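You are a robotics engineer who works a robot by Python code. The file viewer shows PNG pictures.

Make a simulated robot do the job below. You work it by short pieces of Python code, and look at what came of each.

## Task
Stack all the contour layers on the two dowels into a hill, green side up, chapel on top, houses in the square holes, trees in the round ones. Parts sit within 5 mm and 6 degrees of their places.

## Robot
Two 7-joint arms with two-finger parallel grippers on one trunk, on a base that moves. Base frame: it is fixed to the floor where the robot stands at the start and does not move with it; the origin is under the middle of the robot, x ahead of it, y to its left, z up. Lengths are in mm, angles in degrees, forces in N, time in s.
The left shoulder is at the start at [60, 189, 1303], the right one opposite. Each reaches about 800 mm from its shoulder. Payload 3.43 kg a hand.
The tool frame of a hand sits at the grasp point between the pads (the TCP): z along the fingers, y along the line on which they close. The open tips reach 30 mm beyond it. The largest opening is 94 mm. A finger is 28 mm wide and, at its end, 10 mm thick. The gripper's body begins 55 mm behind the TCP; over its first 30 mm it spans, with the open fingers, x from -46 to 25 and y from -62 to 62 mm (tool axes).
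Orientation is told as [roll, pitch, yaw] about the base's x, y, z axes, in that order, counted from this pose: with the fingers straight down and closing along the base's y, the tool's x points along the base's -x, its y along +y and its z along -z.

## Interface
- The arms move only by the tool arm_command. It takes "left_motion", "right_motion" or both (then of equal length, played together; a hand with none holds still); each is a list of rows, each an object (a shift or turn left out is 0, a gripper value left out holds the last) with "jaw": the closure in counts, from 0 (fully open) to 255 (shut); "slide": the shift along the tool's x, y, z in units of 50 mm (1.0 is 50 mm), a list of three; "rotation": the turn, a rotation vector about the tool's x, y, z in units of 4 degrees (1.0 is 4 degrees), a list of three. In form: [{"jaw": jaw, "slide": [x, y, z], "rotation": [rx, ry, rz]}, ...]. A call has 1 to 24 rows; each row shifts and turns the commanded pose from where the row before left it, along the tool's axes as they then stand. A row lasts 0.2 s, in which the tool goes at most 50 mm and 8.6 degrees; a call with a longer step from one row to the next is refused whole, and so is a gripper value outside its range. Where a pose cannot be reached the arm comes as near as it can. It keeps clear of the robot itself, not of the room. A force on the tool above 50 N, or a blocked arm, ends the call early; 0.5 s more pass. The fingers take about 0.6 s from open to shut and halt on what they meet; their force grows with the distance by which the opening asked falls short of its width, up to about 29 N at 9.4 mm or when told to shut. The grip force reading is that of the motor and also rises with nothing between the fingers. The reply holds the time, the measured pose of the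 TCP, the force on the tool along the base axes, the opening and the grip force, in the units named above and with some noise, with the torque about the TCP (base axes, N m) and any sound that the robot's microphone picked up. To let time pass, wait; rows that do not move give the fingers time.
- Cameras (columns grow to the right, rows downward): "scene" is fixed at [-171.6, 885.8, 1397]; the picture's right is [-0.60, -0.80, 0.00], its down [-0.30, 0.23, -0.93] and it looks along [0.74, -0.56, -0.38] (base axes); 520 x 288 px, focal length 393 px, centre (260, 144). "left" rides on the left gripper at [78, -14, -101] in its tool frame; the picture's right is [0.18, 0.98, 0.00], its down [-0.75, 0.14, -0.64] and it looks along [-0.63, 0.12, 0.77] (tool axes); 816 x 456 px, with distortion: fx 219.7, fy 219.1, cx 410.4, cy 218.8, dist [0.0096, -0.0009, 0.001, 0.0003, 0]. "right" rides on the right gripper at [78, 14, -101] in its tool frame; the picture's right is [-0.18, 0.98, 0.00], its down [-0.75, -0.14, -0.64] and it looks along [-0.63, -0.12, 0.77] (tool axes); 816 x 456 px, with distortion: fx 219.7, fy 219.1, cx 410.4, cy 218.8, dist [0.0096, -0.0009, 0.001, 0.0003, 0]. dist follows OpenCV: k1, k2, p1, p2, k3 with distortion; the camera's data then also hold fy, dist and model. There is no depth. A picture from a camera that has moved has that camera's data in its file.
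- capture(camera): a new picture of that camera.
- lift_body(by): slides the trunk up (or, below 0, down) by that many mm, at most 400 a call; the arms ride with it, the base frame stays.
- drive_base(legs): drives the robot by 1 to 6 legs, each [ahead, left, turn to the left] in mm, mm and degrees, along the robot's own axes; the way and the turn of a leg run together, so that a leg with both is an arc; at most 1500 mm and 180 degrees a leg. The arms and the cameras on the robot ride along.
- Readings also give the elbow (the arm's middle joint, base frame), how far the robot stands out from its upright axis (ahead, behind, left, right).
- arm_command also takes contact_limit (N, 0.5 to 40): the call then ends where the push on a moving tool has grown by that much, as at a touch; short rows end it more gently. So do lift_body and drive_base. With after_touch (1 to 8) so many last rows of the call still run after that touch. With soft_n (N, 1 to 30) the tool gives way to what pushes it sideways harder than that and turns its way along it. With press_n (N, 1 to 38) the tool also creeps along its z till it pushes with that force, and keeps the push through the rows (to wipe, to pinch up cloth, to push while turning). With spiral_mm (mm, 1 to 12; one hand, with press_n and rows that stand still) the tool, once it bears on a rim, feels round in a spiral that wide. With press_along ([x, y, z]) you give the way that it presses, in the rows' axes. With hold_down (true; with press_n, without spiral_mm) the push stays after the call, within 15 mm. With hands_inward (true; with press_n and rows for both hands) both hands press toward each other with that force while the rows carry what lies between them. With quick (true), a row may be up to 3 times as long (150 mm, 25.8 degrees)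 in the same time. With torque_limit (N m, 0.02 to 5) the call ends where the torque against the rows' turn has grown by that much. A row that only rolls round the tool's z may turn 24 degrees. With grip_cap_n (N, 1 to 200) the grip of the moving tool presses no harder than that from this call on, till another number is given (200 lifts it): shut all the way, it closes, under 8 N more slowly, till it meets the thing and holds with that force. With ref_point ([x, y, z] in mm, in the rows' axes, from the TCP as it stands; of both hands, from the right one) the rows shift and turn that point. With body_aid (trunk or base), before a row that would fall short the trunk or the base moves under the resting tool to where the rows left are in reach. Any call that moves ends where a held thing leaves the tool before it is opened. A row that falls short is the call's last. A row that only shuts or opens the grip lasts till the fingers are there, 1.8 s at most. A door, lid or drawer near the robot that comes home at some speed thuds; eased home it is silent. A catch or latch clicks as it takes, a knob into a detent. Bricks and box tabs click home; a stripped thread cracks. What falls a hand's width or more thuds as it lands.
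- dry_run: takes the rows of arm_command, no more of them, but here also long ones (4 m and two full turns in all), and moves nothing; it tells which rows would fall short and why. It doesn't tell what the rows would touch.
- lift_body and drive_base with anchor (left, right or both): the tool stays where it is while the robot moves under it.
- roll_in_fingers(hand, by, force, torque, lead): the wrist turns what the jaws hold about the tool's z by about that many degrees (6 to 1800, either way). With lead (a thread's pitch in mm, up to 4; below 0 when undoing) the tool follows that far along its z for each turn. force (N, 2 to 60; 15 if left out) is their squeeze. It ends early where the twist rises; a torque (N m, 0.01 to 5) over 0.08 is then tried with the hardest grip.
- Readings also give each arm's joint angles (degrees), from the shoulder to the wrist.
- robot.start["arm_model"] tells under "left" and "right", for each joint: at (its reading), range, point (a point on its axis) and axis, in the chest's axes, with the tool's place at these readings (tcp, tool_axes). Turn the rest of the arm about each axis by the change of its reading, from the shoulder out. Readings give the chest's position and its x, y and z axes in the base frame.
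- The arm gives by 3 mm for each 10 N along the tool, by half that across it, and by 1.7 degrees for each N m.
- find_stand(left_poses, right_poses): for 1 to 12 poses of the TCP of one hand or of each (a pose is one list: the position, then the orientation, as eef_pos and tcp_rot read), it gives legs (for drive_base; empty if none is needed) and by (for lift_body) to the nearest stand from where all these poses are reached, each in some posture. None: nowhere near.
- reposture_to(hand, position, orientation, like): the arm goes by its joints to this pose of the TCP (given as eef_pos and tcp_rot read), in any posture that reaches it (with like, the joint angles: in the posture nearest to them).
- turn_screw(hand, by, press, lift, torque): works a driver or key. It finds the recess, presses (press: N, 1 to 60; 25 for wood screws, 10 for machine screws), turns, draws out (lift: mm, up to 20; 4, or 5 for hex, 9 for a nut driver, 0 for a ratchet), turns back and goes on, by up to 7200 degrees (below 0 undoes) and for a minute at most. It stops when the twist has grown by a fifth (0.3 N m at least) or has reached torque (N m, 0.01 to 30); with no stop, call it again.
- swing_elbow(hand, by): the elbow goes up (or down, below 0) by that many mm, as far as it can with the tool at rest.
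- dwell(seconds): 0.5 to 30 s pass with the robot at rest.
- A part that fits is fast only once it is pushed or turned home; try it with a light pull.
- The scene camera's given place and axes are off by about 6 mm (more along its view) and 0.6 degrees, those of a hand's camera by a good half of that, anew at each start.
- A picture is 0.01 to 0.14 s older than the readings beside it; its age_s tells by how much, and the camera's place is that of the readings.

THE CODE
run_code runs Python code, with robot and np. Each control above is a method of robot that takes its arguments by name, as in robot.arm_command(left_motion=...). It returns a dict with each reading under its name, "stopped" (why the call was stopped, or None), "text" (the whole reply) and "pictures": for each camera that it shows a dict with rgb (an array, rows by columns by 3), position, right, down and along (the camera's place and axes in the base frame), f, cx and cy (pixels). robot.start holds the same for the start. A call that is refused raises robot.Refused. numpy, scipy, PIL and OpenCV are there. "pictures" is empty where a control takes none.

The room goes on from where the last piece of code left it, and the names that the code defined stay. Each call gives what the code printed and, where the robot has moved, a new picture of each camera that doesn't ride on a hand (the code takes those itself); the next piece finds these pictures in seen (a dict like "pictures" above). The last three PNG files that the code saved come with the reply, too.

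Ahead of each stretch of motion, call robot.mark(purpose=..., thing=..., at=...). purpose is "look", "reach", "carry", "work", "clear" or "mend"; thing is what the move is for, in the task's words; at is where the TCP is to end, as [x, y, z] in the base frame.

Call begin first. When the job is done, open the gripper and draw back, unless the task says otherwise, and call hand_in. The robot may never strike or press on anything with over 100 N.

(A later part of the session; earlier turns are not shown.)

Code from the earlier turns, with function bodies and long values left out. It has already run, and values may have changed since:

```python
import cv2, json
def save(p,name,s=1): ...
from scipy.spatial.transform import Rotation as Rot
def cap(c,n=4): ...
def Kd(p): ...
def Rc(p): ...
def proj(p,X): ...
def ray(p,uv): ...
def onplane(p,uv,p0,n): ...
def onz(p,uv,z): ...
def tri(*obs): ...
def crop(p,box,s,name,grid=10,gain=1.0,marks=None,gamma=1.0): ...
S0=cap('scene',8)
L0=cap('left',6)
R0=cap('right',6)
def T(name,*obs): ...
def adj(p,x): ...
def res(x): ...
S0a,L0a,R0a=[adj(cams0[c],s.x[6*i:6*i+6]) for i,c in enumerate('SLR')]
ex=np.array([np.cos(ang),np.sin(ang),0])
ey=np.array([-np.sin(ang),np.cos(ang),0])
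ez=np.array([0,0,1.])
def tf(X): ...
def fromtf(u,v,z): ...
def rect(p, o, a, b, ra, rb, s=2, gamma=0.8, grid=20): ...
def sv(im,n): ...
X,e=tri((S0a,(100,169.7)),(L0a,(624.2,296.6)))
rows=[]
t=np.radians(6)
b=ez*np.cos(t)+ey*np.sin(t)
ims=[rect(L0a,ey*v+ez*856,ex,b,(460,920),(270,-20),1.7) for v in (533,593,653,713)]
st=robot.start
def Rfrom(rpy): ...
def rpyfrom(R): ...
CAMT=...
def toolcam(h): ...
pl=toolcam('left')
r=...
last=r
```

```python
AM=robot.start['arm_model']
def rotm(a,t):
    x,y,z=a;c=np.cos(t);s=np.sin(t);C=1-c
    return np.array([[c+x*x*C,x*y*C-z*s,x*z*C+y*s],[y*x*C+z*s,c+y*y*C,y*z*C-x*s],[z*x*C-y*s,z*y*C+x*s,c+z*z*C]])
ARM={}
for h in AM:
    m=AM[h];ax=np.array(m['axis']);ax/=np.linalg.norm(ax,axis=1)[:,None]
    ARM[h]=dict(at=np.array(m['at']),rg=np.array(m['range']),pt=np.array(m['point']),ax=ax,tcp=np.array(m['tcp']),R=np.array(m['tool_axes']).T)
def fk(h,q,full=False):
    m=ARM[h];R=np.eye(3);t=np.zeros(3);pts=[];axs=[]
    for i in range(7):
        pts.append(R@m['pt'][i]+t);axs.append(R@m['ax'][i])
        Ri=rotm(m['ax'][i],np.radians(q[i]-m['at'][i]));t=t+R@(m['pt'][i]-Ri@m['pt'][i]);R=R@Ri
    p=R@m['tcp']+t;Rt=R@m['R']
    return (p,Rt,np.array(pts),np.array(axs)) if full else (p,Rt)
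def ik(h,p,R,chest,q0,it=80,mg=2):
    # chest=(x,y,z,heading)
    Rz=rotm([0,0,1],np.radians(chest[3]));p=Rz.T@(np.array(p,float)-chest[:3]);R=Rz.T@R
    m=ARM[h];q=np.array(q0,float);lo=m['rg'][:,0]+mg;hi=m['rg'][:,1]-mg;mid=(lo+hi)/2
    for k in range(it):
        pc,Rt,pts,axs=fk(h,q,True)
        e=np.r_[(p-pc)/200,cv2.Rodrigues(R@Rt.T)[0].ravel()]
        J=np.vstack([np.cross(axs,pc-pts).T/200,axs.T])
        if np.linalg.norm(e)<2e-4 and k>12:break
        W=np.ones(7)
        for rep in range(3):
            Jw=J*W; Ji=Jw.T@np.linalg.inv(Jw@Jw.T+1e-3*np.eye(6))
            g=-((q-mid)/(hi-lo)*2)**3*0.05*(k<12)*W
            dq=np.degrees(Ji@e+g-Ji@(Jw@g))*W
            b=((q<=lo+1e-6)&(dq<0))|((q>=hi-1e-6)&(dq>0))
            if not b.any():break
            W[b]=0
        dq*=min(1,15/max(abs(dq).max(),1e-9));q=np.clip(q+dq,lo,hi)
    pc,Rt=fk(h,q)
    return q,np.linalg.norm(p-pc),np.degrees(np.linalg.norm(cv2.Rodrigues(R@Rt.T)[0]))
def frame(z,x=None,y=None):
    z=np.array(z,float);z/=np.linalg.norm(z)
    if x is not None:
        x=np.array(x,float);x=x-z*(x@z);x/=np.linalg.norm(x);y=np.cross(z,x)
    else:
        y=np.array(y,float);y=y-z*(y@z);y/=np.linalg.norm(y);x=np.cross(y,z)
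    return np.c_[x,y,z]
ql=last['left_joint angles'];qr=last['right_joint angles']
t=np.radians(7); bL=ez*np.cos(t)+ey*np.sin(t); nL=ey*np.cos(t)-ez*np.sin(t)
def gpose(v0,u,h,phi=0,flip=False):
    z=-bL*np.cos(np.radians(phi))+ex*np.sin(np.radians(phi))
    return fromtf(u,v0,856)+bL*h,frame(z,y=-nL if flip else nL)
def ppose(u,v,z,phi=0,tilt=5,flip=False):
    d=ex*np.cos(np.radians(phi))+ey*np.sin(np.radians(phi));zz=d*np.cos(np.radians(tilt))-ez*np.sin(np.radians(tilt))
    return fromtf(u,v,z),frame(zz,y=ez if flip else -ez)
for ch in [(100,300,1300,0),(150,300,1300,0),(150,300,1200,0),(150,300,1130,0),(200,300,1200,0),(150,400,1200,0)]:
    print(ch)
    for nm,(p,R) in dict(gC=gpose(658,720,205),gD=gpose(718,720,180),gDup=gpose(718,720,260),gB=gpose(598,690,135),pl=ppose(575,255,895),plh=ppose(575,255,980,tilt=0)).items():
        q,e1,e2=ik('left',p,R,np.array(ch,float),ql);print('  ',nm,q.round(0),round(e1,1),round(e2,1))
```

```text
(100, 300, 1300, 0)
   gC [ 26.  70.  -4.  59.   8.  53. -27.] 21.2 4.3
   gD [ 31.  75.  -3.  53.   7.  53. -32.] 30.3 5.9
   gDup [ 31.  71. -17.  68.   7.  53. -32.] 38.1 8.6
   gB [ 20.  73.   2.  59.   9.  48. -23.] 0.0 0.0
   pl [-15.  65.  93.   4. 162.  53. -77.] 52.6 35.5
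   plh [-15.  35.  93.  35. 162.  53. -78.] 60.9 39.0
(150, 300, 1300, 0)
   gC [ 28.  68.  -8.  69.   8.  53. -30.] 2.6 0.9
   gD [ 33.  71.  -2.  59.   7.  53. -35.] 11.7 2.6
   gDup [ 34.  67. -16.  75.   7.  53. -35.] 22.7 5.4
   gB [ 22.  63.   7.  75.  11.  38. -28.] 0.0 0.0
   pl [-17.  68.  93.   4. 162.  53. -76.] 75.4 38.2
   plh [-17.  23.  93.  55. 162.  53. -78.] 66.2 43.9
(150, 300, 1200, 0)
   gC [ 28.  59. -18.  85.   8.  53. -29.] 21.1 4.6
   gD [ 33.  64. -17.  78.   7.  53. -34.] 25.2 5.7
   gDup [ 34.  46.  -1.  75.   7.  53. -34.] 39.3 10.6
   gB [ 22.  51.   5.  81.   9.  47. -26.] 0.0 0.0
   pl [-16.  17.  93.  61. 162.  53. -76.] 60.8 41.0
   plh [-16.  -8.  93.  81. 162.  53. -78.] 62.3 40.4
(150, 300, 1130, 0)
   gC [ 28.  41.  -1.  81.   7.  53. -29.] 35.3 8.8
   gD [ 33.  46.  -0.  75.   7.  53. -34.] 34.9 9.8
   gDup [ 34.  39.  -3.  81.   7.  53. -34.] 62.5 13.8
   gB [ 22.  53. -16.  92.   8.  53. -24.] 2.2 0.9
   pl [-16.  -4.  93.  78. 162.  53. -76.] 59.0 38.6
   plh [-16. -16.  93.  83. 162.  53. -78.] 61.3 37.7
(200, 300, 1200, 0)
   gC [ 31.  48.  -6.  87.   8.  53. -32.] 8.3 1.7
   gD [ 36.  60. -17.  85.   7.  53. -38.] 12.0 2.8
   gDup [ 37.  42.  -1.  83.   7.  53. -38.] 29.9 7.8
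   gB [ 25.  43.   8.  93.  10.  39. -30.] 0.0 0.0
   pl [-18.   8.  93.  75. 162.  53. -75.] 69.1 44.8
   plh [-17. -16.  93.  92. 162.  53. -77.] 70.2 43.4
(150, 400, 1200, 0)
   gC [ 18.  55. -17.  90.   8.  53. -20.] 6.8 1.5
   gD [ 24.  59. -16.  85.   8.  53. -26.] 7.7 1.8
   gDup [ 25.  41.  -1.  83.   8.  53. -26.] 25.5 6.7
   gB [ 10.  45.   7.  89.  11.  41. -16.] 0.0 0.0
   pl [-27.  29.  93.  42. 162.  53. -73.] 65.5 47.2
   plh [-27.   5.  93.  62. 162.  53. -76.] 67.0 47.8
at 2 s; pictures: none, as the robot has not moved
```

```python
def pose(h,r=None):
    r=r or last
    return np.array(r[h+'_eef_pos'],float),Rfrom(r[h+'_tcp_rot'])
def logR(R): return Rot.from_matrix(R).as_rotvec()
def expR(v): return Rot.from_rotvec(v).as_matrix()
def rows_from(poses,jaws=None):
    rows=[]
    for i in range(1,len(poses)):
        p0,R0_=poses[i-1];p1,R1=poses[i]
        row=dict(slide=[float(x) for x in R0_.T@(p1-p0)/50],rotation=[float(x) for x in np.degrees(logR(R0_.T@R1))/4])
        if jaws is not None and jaws[i-1] is not None: row['jaw']=int(round(jaws[i-1]))
        rows.append(row)
    return rows
def lerp(a,b,s): return a[0]+(b[0]-a[0])*s, a[1]@expR(logR(a[1].T@b[1])*s)
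def ikm(h,p,R,ch,seeds=None):
    best=None
    for q0 in seeds or [[0,40,30,70,0,-50,0],[0,40,30,70,0,30,0],[0,40,30,70,60,-50,0],[0,40,30,70,-60,-50,0]]:
      for j7 in (-120,0,120):
        q0=list(q0);q0[6]=j7
        q,e1,e2=ik(h,p,R,np.array(ch,float),q0,it=50)
        sc=e1+e2*3+0.001*abs(q[4])
        if best is None or sc<best[0]:best=(sc,q,e1,e2)
      if best[0]<.3:break
    return best[1:]
for sh in [(100,300,0),(150,350,0),(200,350,0),(200,400,0),(250,400,0),(200,400,-100),(200,400,-200)]:
    p,R=ppose(575,255,895)
    q,e1,e2=ikm('left',p,R,(sh[0],sh[1],1302+sh[2],0))
    a=pose('left');b=(p-np.array(sh),R)
    d=robot.dry_run(left_motion=rows_from([lerp(a,b,s) for s in np.linspace(0,1,9)]))
    print(sh,q.round(0),round(e1,1),d['text'])
```

```text
(100, 300, 0) [-47.  87.  43.  50.  50. -85.  90.] 0.0 left hand would fall short: row 5, 6, 7, 8 (row 5: joint 3, 5 at its end (1 is at the shoulder); short by 11.0 mm and 3.0 degrees; another posture of the arm reaches the last pose; with body_aid the robot looks for a place from which the rows are in reach)
(150, 350, 0) [-61.  88.  41.  49.  64. -84.  88.] 0.0 left hand would fall short: row 5, 6, 7, 8 (row 5: joint 3, 5 at its end (1 is at the shoulder); short by 36.0 mm and 9.0 degrees; the last pose is in reach with the trunk moved by -100.0 mm; with body_aid the robot looks for a place from which the rows are in reach)
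(200, 350, 0) [-70.  86.  45.  51.  72. -85.  91.] 0.0 left hand would fall short: row 5, 6, 7, 8 (row 5: joint 3, 5 at its end (1 is at the shoulder); short by 41.0 mm and 10.0 degrees; the last pose is in reach with the trunk moved by -350.0 mm; with body_aid the robot looks for a place from which the rows are in reach)
(200, 400, 0) [-73.  91.  37.  45.  76. -83.  83.] 0.0 left hand would fall short: row 5, 6, 7, 8 (row 5: joint 3, 5 at its end (1 is at the shoulder); short by 63.0 mm and 14.0 degrees; the last pose is in reach with the trunk moved by -350.0 mm; with body_aid the robot looks for a place from which the rows are in reach)
(250, 400, 0) [-81.  89.  39.  47.  84. -84.  85.] 0.0 left hand would fall short: row 4, 5, 6, 7, 8 (row 4: joint 2, 3, 5 at its end (1 is at the shoulder); short by 5.0 mm and 1.0 degrees; the last pose is in reach with the trunk moved by -700.0 mm; with body_aid the robot looks for a place from which the rows are in reach)
(200, 400, -100) [-73.  65.  47.  65.  76. -84.  86.] 0.0 left hand would fall short: row 5, 6, 7, 8 (row 5: joint 2, 5 at its end (1 is at the shoulder); short by 56.0 mm and 14.0 degrees; the last pose is in reach with the trunk moved by -250.0 mm; with body_aid the robot looks for a place from which the rows are in reach)
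(200, 400, -200) [-73.  44.  48.  82.  76. -83.  84.] 0.0 left hand would fall short: row 5, 6, 7, 8 (row 5: joint 2, 5 at its end (1 is at the shoulder); short by 50.0 mm and 13.0 degrees; the last pose is in reach with the trunk moved by -150.0 mm; with body_aid the robot looks for a place from which the rows are in reach)
at 2 s; pictures: scene
```

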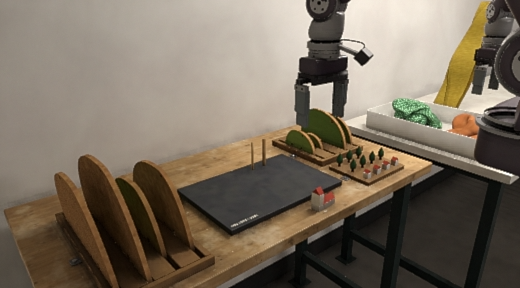

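```python
print('feet',tf(onz(L0a,[(285,57),(500,97),(193,2)],0)), tf(onz(R0a,[(358,62),(437,90),(690,22)],0)))
def jpath(h,qs,ch,n):
    out=[]
    for a,b in zip(qs[:-1],qs[1:]):
        for s in np.linspace(0,1,n+1)[(1 if out else 0):]:
            p,R=fk(h,np.array(a)+(np.array(b)-np.array(a))*s);Rz=rotm([0,0,1],np.radians(ch[3]));out.append((Rz@p+np.array(ch[:3]),Rz@R))
    return out
a=pose('left')
way=[a,(np.array([330,0,830.]),a[1])]+[(np.array([x,0,830.]),a[1]) for x in range(310,20,-20)]
d=robot.dry_run(left_motion=rows_from(way));print(d['text'])
for sh in [(150,330,0),(180,330,0),(200,330,0),(200,330,50),(220,330,50),(250,330,50)]:
    p,R=ppose(565,235,910)
    q,e1,e2=ikm('left',p,R,(sh[0],sh[1],1302+sh[2],0))
    qm=np.array(ql);qm[5]=-30;qm[4]=0
    way=jpath('left',[ql,qm,q],(1.8,-.5,1302,0),8);way[0]=a
    d=robot.dry_run(left_motion=rows_from(way))
    print(sh,q.round(0),round(e1,1),d['text'])
crop(L0,(295,115,365,165),14,'a.png',gamma=.8,grid=5)
crop(S0,(300,178,345,218),20,'b.png',gamma=.8,grid=5)
```

```text
feet [[ 473.86 -292.09    0.  ]
 [ 493.23  765.74    0.  ]
 [ 337.96 -625.29    0.  ]] [[ 297.53 -632.87    0.  ]
 [ 493.45 -299.82    0.  ]
 [ 501.44  752.97    0.  ]]
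left hand would fall short: row 9, 10, 11, 12, 13, 14, 15, 16 (row 9: the arm would meet the robot's body; short by 10.0 mm and 0.0 degrees; no clear posture reaches the last pose from here; it does with the base -200.0 mm ahead and 0.0 to the left; it does with the tool turned by [-30.0, 0.0, 0.0] degrees about the base axes; with body_aid the robot looks for a place from which the rows are in reach)
(150, 330, 0) [-62.  83.  44.  52.  65. -85.  89.] 0.0 left hand would fall short: row 16 (row 16: the arm would meet the robot's body; short by 36.0 mm and 5.0 degrees; the last pose is in reach with the trunk moved by -50.0 mm; with body_aid the robot looks for a place from which the rows are in reach)
(180, 330, 0) [-68.  82.  46.  53.  70. -85.  91.] 0.0 left hand would fall short: row 16 (row 16: the arm would meet the robot's body; short by 56.0 mm and 8.0 degrees; the last pose is in reach with the trunk moved by -350.0 mm; with body_aid the robot looks for a place from which the rows are in reach)
(200, 330, 0) [-71.  82.  47.  54.  74. -86.  93.] 0.0 left hand would fall short: row 16 (row 16: the arm would meet the robot's body; short by 69.0 mm and 9.0 degrees; the last pose is in reach with the trunk moved by -350.0 mm; with body_aid the robot looks for a place from which the rows are in reach)
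(200, 330, 50) [-71.  96.  40.  43.  74. -85.  89.] 0.0 left hand would fall short: row 15, 16 (row 15: the arm would meet the robot's body; short by 23.0 mm and 3.0 degrees; the last pose is in reach with the trunk moved by -400.0 mm; with body_aid the robot looks for a place from which the rows are in reach)
(220, 330, 50) [-75.  95.  41.  44.  78. -85.  90.] 0.0 left hand would fall short: row 15, 16 (row 15: the arm would meet the robot's body; short by 47.0 mm and 5.0 degrees; the last pose is in reach with the trunk moved by -400.0 mm; with body_aid the robot looks for a place from which the rows are in reach)
(250, 330, 50) [-81.  95.  42.  44.  84. -85.  91.] 0.0 left hand would fall short: row 15, 16 (row 15: the arm would meet the robot's body; short by 68.0 mm and 7.0 degrees; the last pose is in reach with the trunk moved by -400.0 mm; with body_aid the robot looks for a place from which the rows are in reach)
at 2 s; pictures: scene, a.png, b.png
```

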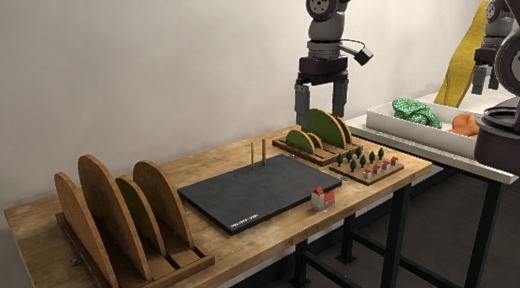

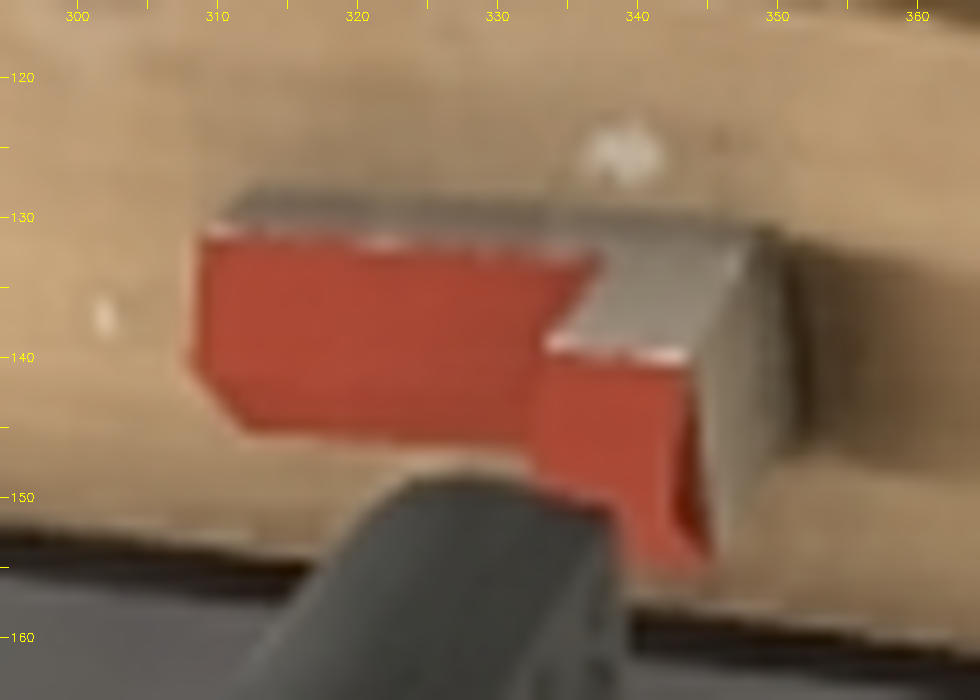

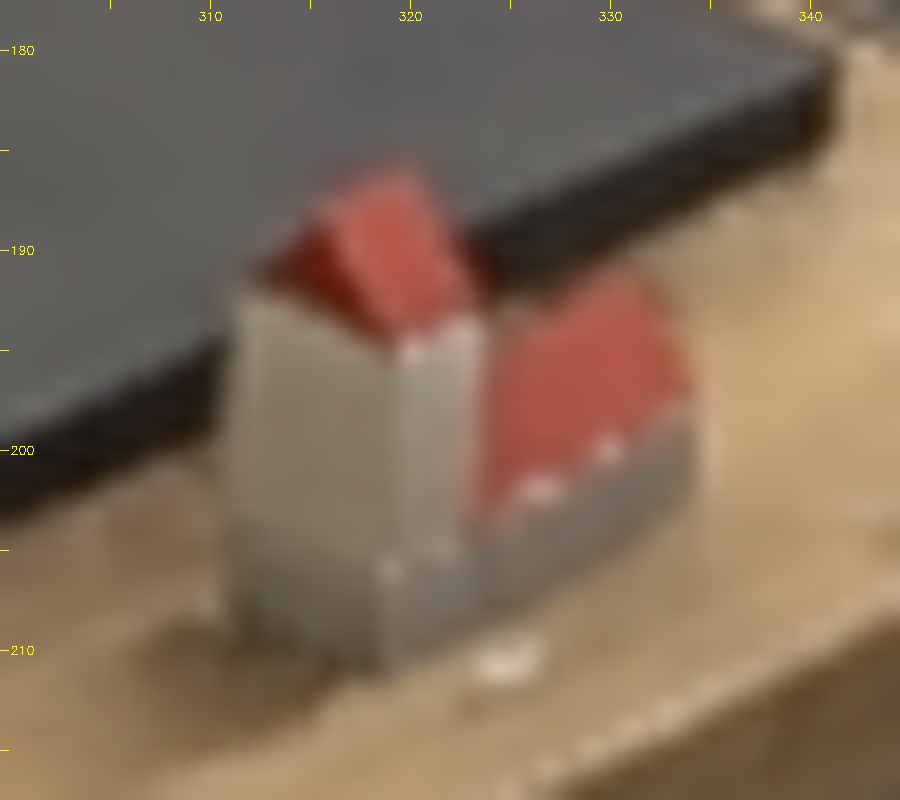

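```python
for nm,s_,l_ in [('tower ridge left',(315.8,188.3),(341.8,150)),('tower eave near left',(319.8,195),(343.5,140)),('tower eave near right',(323,193.5),(333.8,139)),('nave eave right',(334,197.5),(309,131)),('nave ridge right',(330.5,191),(308,140.5)),('base near left',(318.7,211),(350,131))]:
    X,e=tri((S0a,s_),(L0a,l_));print(nm,tf(X),e)
def opose(cam,pitch,az):
    # right hand looks down; camera on the tool's left
    d=np.array([np.cos(np.radians(az)),np.sin(np.radians(az)),0]);z=d*np.sin(np.radians(pitch))-ez*np.cos(np.radians(pitch))
    R=frame(z,x=np.cross(ez,d));return np.array(cam,float)-R@CAMT['right'][0],R
def marg(h,q): 
    rg=ARM[h]['rg'];return np.minimum(q-rg[:,0],rg[:,1]-q).min()
for ch in [(150,330,1360,-25),(170,330,1360,-20),(180,330,1380,-25),(200,300,1360,-20),(170,350,1360,-30)]:
    print(ch)
    for nm,(p,R) in dict(gC=gpose(658,700,215),gCup=gpose(658,700,250),gCup2=gpose(640,660,400,20),gD=gpose(718,700,188),gDup=gpose(718,700,225),gDup2=gpose(690,660,370,20),gB=gpose(598,680,135),pl=ppose(565,235,912),plh=ppose(565,235,980,tilt=0),plB=ppose(640,200,940)).items():
        q,e1,e2=ikm('left',p,R,ch);print('  ',nm,q.round(0),round(e1,1),round(e2,1))
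    for pit in (15,25):
        p,R=opose((735,215,1130),pit,5);q,e1,e2=ikm('right',p,R,ch);print('   obs',p,q.round(0),round(e1,1),round(e2,1))
```

```text
tower ridge left [[489.46 183.51 903.53]] [array([0.1, 0. ]), array([0.1, 0.1])]
tower eave near left [[475.96 183.19 889.33]] [array([-0.3, -0.1]), array([-0.3, -0.5])]
tower eave near right [[478.53 166.09 886.39]] [array([0., 0.]), array([0., 0.])]
nave eave right [[483.58 111.18 852.07]] [array([0.1, 0. ]), array([0.1, 0.1])]
nave ridge right [[495.55 113.43 868.42]] [array([0.2, 0. ]), array([0.2, 0.2])]
base near left [[475.69 184.06 840.89]] [array([-0.4, -0.1]), array([-0.3, -0.5])]
(150, 330, 1360, -25)
   gC [ 60.  69. -16.  96.  10.  35. -41.] 0.0 0.0
   gCup [ 60.  64. -16.  97.   9.  39. -40.] 0.0 0.0
   gCup2 [ 69.   3.  47.  81.  28.  42. -60.] 0.0 0.0
   gD [ 65.  76. -14.  82.   8.  41. -44.] 0.0 0.0
   gDup [ 66.  72. -16.  85.   8.  44. -44.] 0.0 0.0
   gDup2 [  74.   37.   -3.  107. -146.  -35.  107.] 0.0 0.0
   gB [ 53.  71.  -6.  99.  19.  19. -44.] 0.0 0.0
   pl [-49.  95.  45.  47.  76. -87.  97.] 0.0 0.0
   plh [-49.  78.  60.  50.  77. -92.  98.] 0.0 0.0
   plB [-36.  91.  41.  48.  64. -85.  89.] 0.0 0.0
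   obs [ 754.37  138.4  1028.82] [-25. 103. -15.  24.   2.  53.  84.] 0.0 0.0
   obs [ 771.68  139.91 1032.55] [-25.  94. -14.  45.   4.  30.  81.] 0.0 0.0
(170, 330, 1360, -20)
   gC [ 54.  67. -15.  99.  11.  33. -41.] 0.0 0.0
   gCup [ 55.  62. -15. 100.  10.  37. -40.] 0.0 0.0
   gCup2 [ 64.   0.  48.  84.  29.  40. -60.] 0.0 0.0
   gD [ 60.  75. -15.  87.   9.  38. -44.] 0.0 0.0
   gDup [ 60.  70. -15.  89.   8.  41. -44.] 0.0 0.0
   gDup2 [  69.   35.   -3.  110. -144.  -34.  106.] 0.0 0.0
   gB [ 47.  73. -11. 105.  22.  17. -46.] 0.0 0.0
   pl [-56.  95.  44.  46.  78. -86.  95.] 0.0 0.0
   plh [-56.  78.  59.  49.  79. -91.  96.] 0.0 0.0
   plB [-43.  91.  40.  47.  66. -84.  88.] 0.0 0.0
   obs [ 754.37  138.4  1028.82] [-20.  88. -17.  62.   2.  32.  83.] 0.0 0.0
   obs [ 771.68  139.91 1032.55] [-20.  84. -13.  67.   7.  17.  78.] 0.0 0.0
(180, 330, 1380, -25)
   gC [ 62.  67. -11. 100.  12.  29. -45.] 0.0 0.0
   gCup [ 63.  64. -15. 103.  11.  33. -44.] 0.0 0.0
   gCup2 [  72.   29.   -3.  120. -141.  -30.  103.] 0.0 0.0
   gD [ 68.  67.   4.  78.   9.  36. -48.] 0.0 0.0
   gDup [ 68.  67.  -6.  86.   9.  38. -47.] 0.0 0.0
   gDup2 [  77.   35.   -0.  111. -141.  -32.   98.] 0.0 0.0
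   gB [ 55.  62.  17.  90.  24.  15. -50.] 0.0 0.0
   pl [-56. 101.  43.  43.  83. -86.  96.] 0.0 0.0
   plh [-56.  83.  59.  45.  84. -91.  97.] 0.0 0.0
   plB [-41.  95.  40.  45.  69. -85.  90.] 0.0 0.0
   obs [ 754.37  138.4  1028.82] [-25.  91. -14.  53.   2.  34.  83.] 0.0 0.0
   obs [ 771.68  139.91 1032.55] [-25.  87. -10.  60.   7.  19.  79.] 0.0 0.0
(200, 300, 1360, -20)
   gC [ 60.  66. -14. 100.  10.  32. -46.] 0.0 0.0
   gCup [ 60.  62. -15. 102.   9.  36. -45.] 0.0 0.0
   gCup2 [  70.   34.  -15.  123. -145.  -35.  106.] 0.0 0.0
   gD [ 65.  71.  -9.  84.   8.  38. -49.] 0.0 0.0
   gDup [ 65.  67. -10.  87.   8.  41. -49.] 0.0 0.0
   gDup2 [  75.   42.  -15.  115. -145.  -36.  101.] 0.0 0.0
   gB [ 53.  63.   7.  98.  22.  16. -51.] 0.0 0.0
   pl [-62.  94.  49.  48.  84. -86. 101.] 0.0 0.0
   plh [-62.  77.  64.  51.  85. -91. 102.] 0.0 0.0
   plB [-46.  88.  46.  51.  68. -87.  95.] 0.0 0.0
   obs [ 754.37  138.4  1028.82] [-23.  79. -10.  73.   1.  24.  88.] 0.0 0.0
   obs [ 771.68  139.91 1032.55] [-23.  73.  -0.  73.   4.  10.  84.] 0.0 0.0
(170, 350, 1360, -30)
   gC [ 66.  59.  -3.  99.  12.  30. -44.] 0.0 0.0
   gCup [ 67.  59. -13. 105.  10.  34. -43.] 0.0 0.0
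   gCup2 [  77.   13.   20.  108. -146.  -35.  110.] 0.0 0.0
   gD [ 72.  59.  12.  77.   9.  36. -47.] 0.0 0.0
   gDup [ 73.  57.   6.  83.   8.  39. -47.] 0.0 0.0
   gDup2 [  82.   20.   22.   99. -145.  -36.  104.] 0.0 0.0
   gB [ 59.  55.  22.  91.  23.  16. -49.] 0.0 0.0
   pl [-52.  95.  45.  47.  84. -86.  97.] 0.0 0.0
   plh [-52.  78.  61.  49.  85. -91.  97.] 0.0 0.0
   plB [-37.  90.  42.  49.  70. -85.  91.] 0.0 0.0
   obs [ 754.37  138.4  1028.82] [-28. 101. -17.  33.   3.  49.  81.] 0.0 0.0
   obs [ 771.68  139.91 1032.55] [-27.  95. -18.  49.   7.  29.  77.] 0.0 0.0
at 2 s; pictures: none, as the robot has not moved
```

```python
for ch in [(150,330,1340,-25),(150,310,1340,-25),(155,300,1340,-25),(160,320,1340,-30),(150,310,1302,-25)]:
    print(ch)
    for nm,(p,R) in dict(gD=gpose(718,700,188),gDup=gpose(718,700,260)).items():
        q,e1,e2=ikm('left',p,R,ch);print('  ',nm,q.round(0),round(e1,1),round(e2,1))
    p,R=opose((735,215,1130),22,5);q,e1,e2=ikm('right',p,R,ch);print('   obs',p,q.round(0),round(e1,1),round(e2,1))
    for pp in [ppose(565,235,900),ppose(565,235,980,tilt=0)]:
        q,e1,e2=ikm('left',*pp,ch)
        qm=np.array(ql);qm[5]=-30;qm[4]=0
        way=jpath('left',[ql,qm,q],(1.8,-.5,1302,0),10);way[0]=pose('left')
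        d=robot.dry_run(left_motion=rows_from(way))
        print('   ',q.round(0),round(e1,1),d['text'])
```

```text
(150, 330, 1340, -25)
   gD [ 65.  74. -15.  84.   8.  42. -44.] 0.0 0.0
   gDup [ 66.  65. -16.  86.   7.  50. -43.] 0.0 0.0
   obs [ 766.56  139.46 1031.11] [-25.  92. -15.  47.   3.  35.  82.] 0.0 0.0
    [-49.  93.  47.  48.  76. -87.  98.] 0.0 left hand would fall short: row 20 (row 20: the arm would meet the robot's body; short by 7.0 mm and 1.0 degrees; the last pose is in reach with the trunk moved by -50.0 mm; with body_aid the robot looks for a place from which the rows are in reach)
    [-49.  72.  62.  54.  77. -92.  98.] 0.0 every row is in reach
(150, 310, 1340, -25)
   gD [ 67.  75. -15.  79.   8.  45. -45.] 0.0 0.0
   gDup [ 68.  67. -15.  80.   7.  53. -44.] 0.0 0.0
   obs [ 766.56  139.46 1031.11] [-27.  91. -14.  46.   2.  35.  85.] 0.0 0.0
    [-47.  92.  49.  50.  74. -88. 100.] 0.0 every row is in reach
    [-47.  72.  64.  56.  75. -93. 101.] 0.0 every row is in reach
(155, 300, 1340, -25)
   gD [ 68.  75. -13.  77.   7.  46. -46.] 0.0 0.0
   gDup [ 69.  66. -12.  78.   6.  53. -45.] 0.3 0.2
   obs [ 766.56  139.46 1031.11] [-28.  89. -12.  49.   2.  33.  87.] 0.0 0.0
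    [-48.  92.  51.  50.  75. -88. 102.] 0.0 left hand would fall short: row 20 (row 20: the arm would meet the robot's body; short by 10.0 mm and 2.0 degrees; the last pose is in reach with the trunk moved by -50.0 mm; with body_aid the robot looks for a place from which the rows are in reach)
    [-48.  71.  66.  56.  76. -93. 103.] 0.0 every row is in reach
(160, 320, 1340, -30)
   gD [ 74.  62.   9.  71.   8.  43. -47.] 0.0 0.0
   gDup [ 75.  61.  -8.  82.   7.  50. -47.] 0.0 0.0
   obs [ 766.56  139.46 1031.11] [-31.  94. -14.  39.   3.  39.  84.] 0.0 0.0
    [-48.  92.  50.  50.  80. -87. 102.] 0.0 left hand would fall short: row 20 (row 20: the arm would meet the robot's body; short by 10.0 mm and 2.0 degrees; the last pose is in reach with the trunk moved by -50.0 mm; with body_aid the robot looks for a place from which the rows are in reach)
    [-48.  71.  66.  55.  81. -92. 103.] 0.0 every row is in reach
(150, 310, 1302, -25)
   gD [ 67.  70. -15.  81.   7.  48. -44.] 0.0 0.0
   gDup [ 68.  63. -18.  86.   7.  53. -44.] 6.5 1.3
   obs [ 766.56  139.46 1031.11] [-27.  85. -14.  51.   2.  36.  85.] 0.0 0.0
    [-47.  81.  54.  58.  74. -88. 103.] 0.0 every row is in reach
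    [-47.  62.  68.  64.  75. -93. 102.] 0.0 every row is in reach
at 2 s; pictures: scene
```

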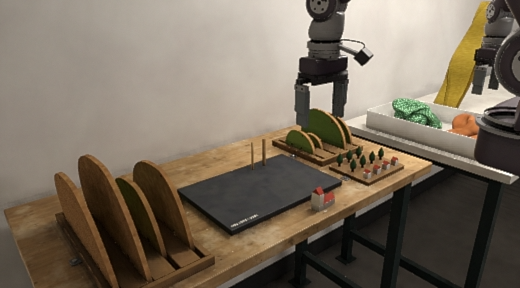

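```python
LOG=[]
def upd(r):
    global last
    last=r;LOG.append({k:v for k,v in r.items() if k!='pictures'});return r
def chest(r=None):
    r=r or last;a=np.array(r['chest axes']);return np.r_[r['chest position'],np.degrees(np.arctan2(a[0][1],a[0][0]))]
def leg_to(x,y,hd):
    c=chest();th=np.radians(hd-c[3]);d=rotm([0,0,1],np.radians(c[3])).T[:2,:2]@(np.array([x,y])-c[:2])
    V=np.eye(2) if abs(th)<1e-6 else np.array([[np.sin(th),-(1-np.cos(th))],[1-np.cos(th),np.sin(th)]])/th
    a=np.linalg.solve(V,d);return [float(a[0]),float(a[1]),float(hd-c[3])]
leg=leg_to(148,312,-25);print(leg)
robot.mark(purpose='reach',thing='largest contour layer',at=[631,430,1173])
r=upd(robot.drive_base(legs=[leg]));print(r['text'])
PICS={}
def snap(c,name,n=4):
    p=cap(c,n);p['r']={k:v for k,v in last.items() if k not in('pictures','text')};PICS[name]=p;return p
for p,n in ((L0,'L0'),(R0,'R0'),(S0,'S0')):
    p['r']={k:v for k,v in robot.start.items() if k not in('pictures','text')};PICS[n]=p
L1=snap('left','L1');R1=snap('right','R1')
save(L1,'l.png',2);save(R1,'r.png',2)
```

```text
[75.6961477320005, 339.4221224966401, -25.0]
time: 4.8
left_eef_pos: [628.4, 435.9, 1172.5]
left_tcp_rot: [0.0, 0.2, -25.1]
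left_force: [0.3, 0.0, 0.5]
left_wrist_torque: [0.02, 0.02, 0.01]
left_grip_width: 94.1
left_finger_force: 0.1
left_joint angles: [20.6, 19.9, 8.3, 115.3, 0.0, 36.5, -20.6]
left_elbow: [439.9, 450.9, 1575.7]
right_eef_pos: [318.2, -177.9, 1135.4]
right_tcp_rot: [0.0, 0.1, -24.9]
right_force: [0.0, 0.6, 0.3]
right_wrist_torque: [-0.02, 0.03, 0.0]
right_grip_width: 94.0
right_finger_force: 0.0
right_joint angles: [31.7, 17.3, 25.1, 104.4, 0.0, 33.3, -31.7]
right_elbow: [218.3, -29.1, 1548.8]
trunk travel left (down, up): [-875.0, 115.0]
robot x, y, heading: [145.4, 314.9, -24.9]
stands out: [440.0, 239.0, 374.0, 438.0]
chest position: [148.2, 317.6, 1303.1]
chest axes: [[0.9059, -0.4235, -0.0016], [0.4235, 0.9059, -0.0006], [0.0018, -0.0001, 1.0]]
at 5 s; pictures: scene, l.png, r.png
```

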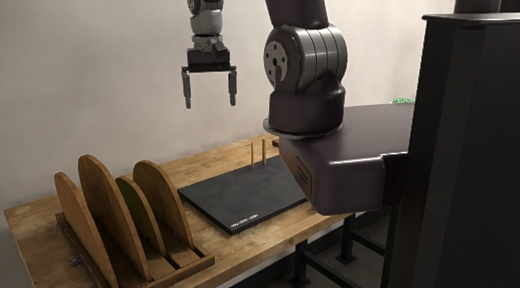

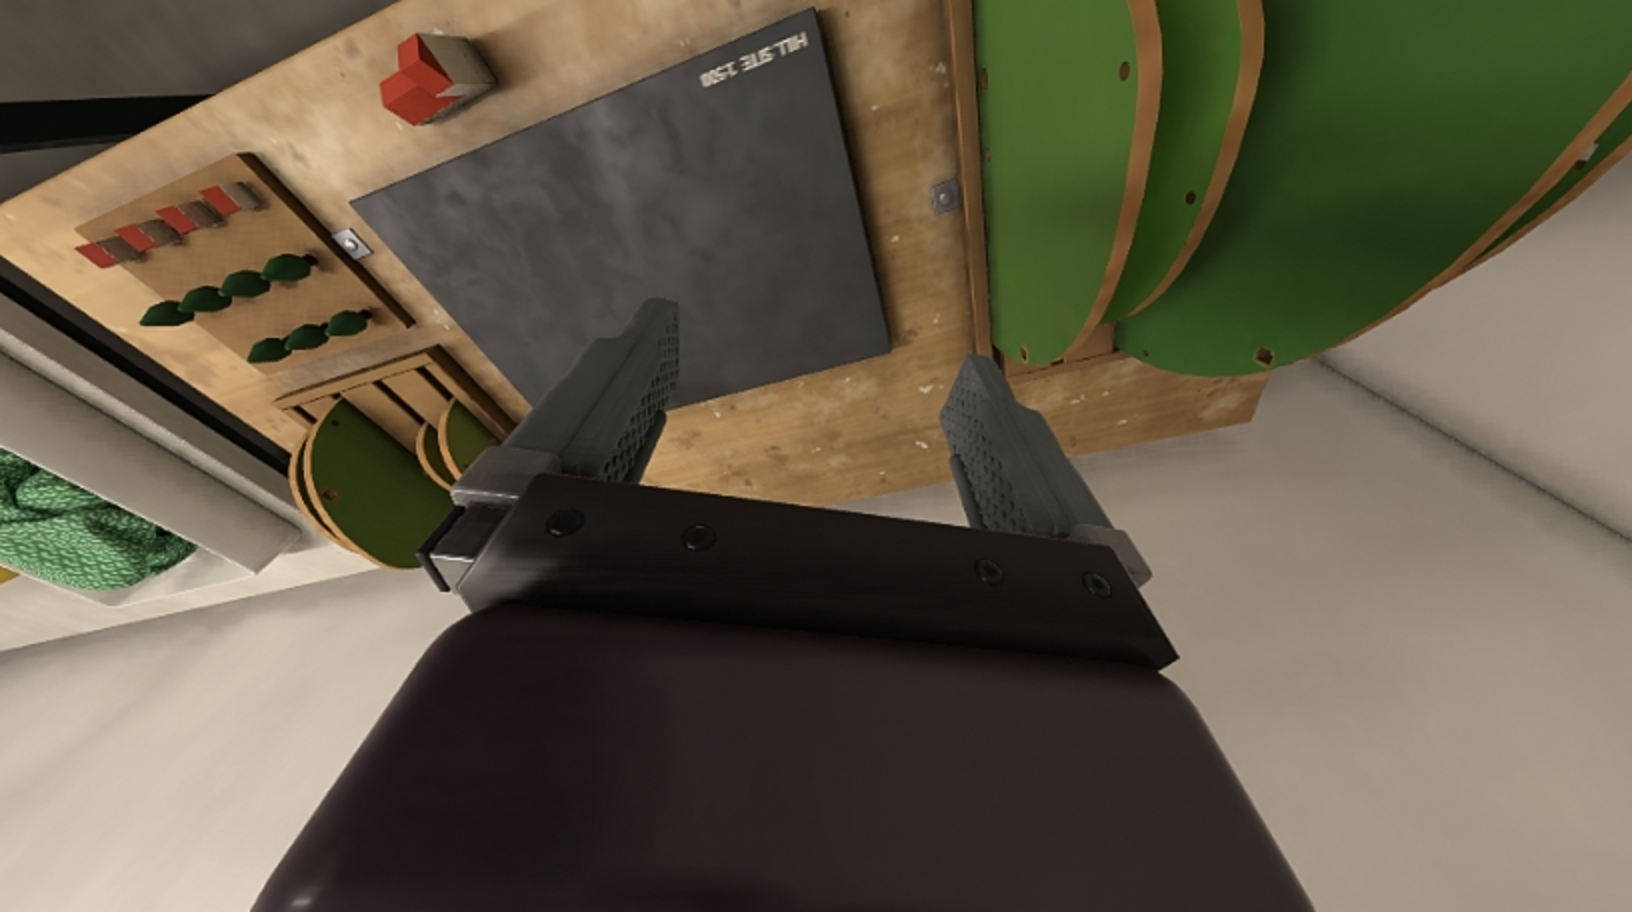

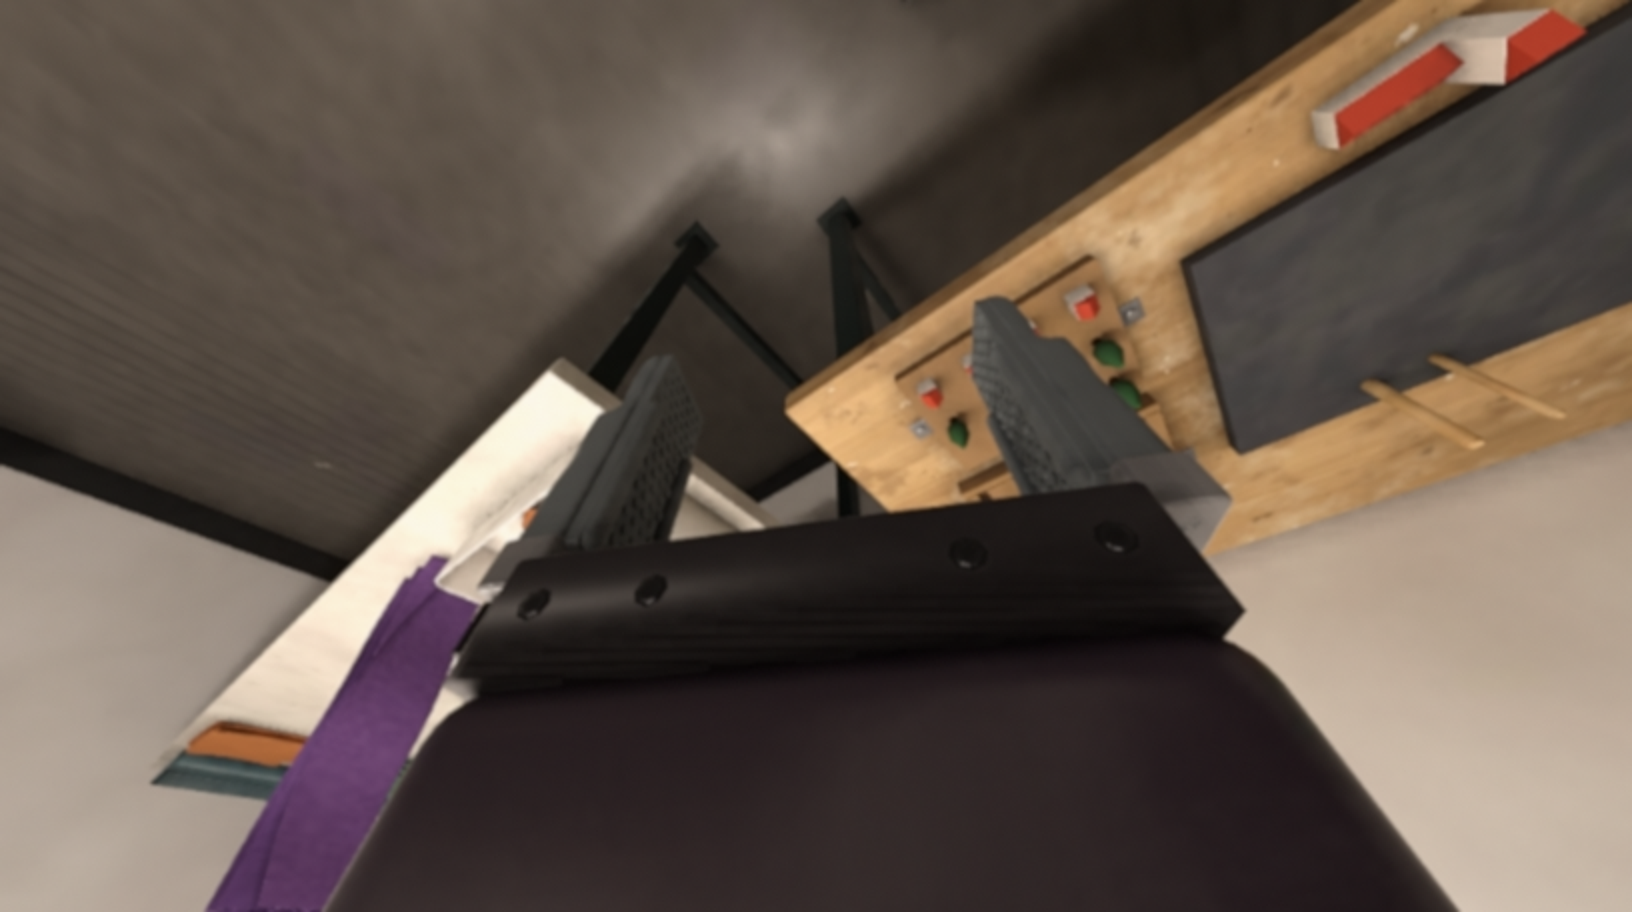

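```python
ims=[rect(L1,ey*v+ez*856,ex,bL,(460,920),(270,-20),1.7) for v in (533,593,653,713)]
sv(np.vstack([np.hstack(ims[:2]),np.hstack(ims[2:])]),'a.png')
sv(np.vstack([rect(p,[0,0,836],ey,ex,(860,-360),(1050,420),1.0) for p in (L1,R1)]),'b.png')
```

```text
at 5 s; pictures: a.png, b.png
```

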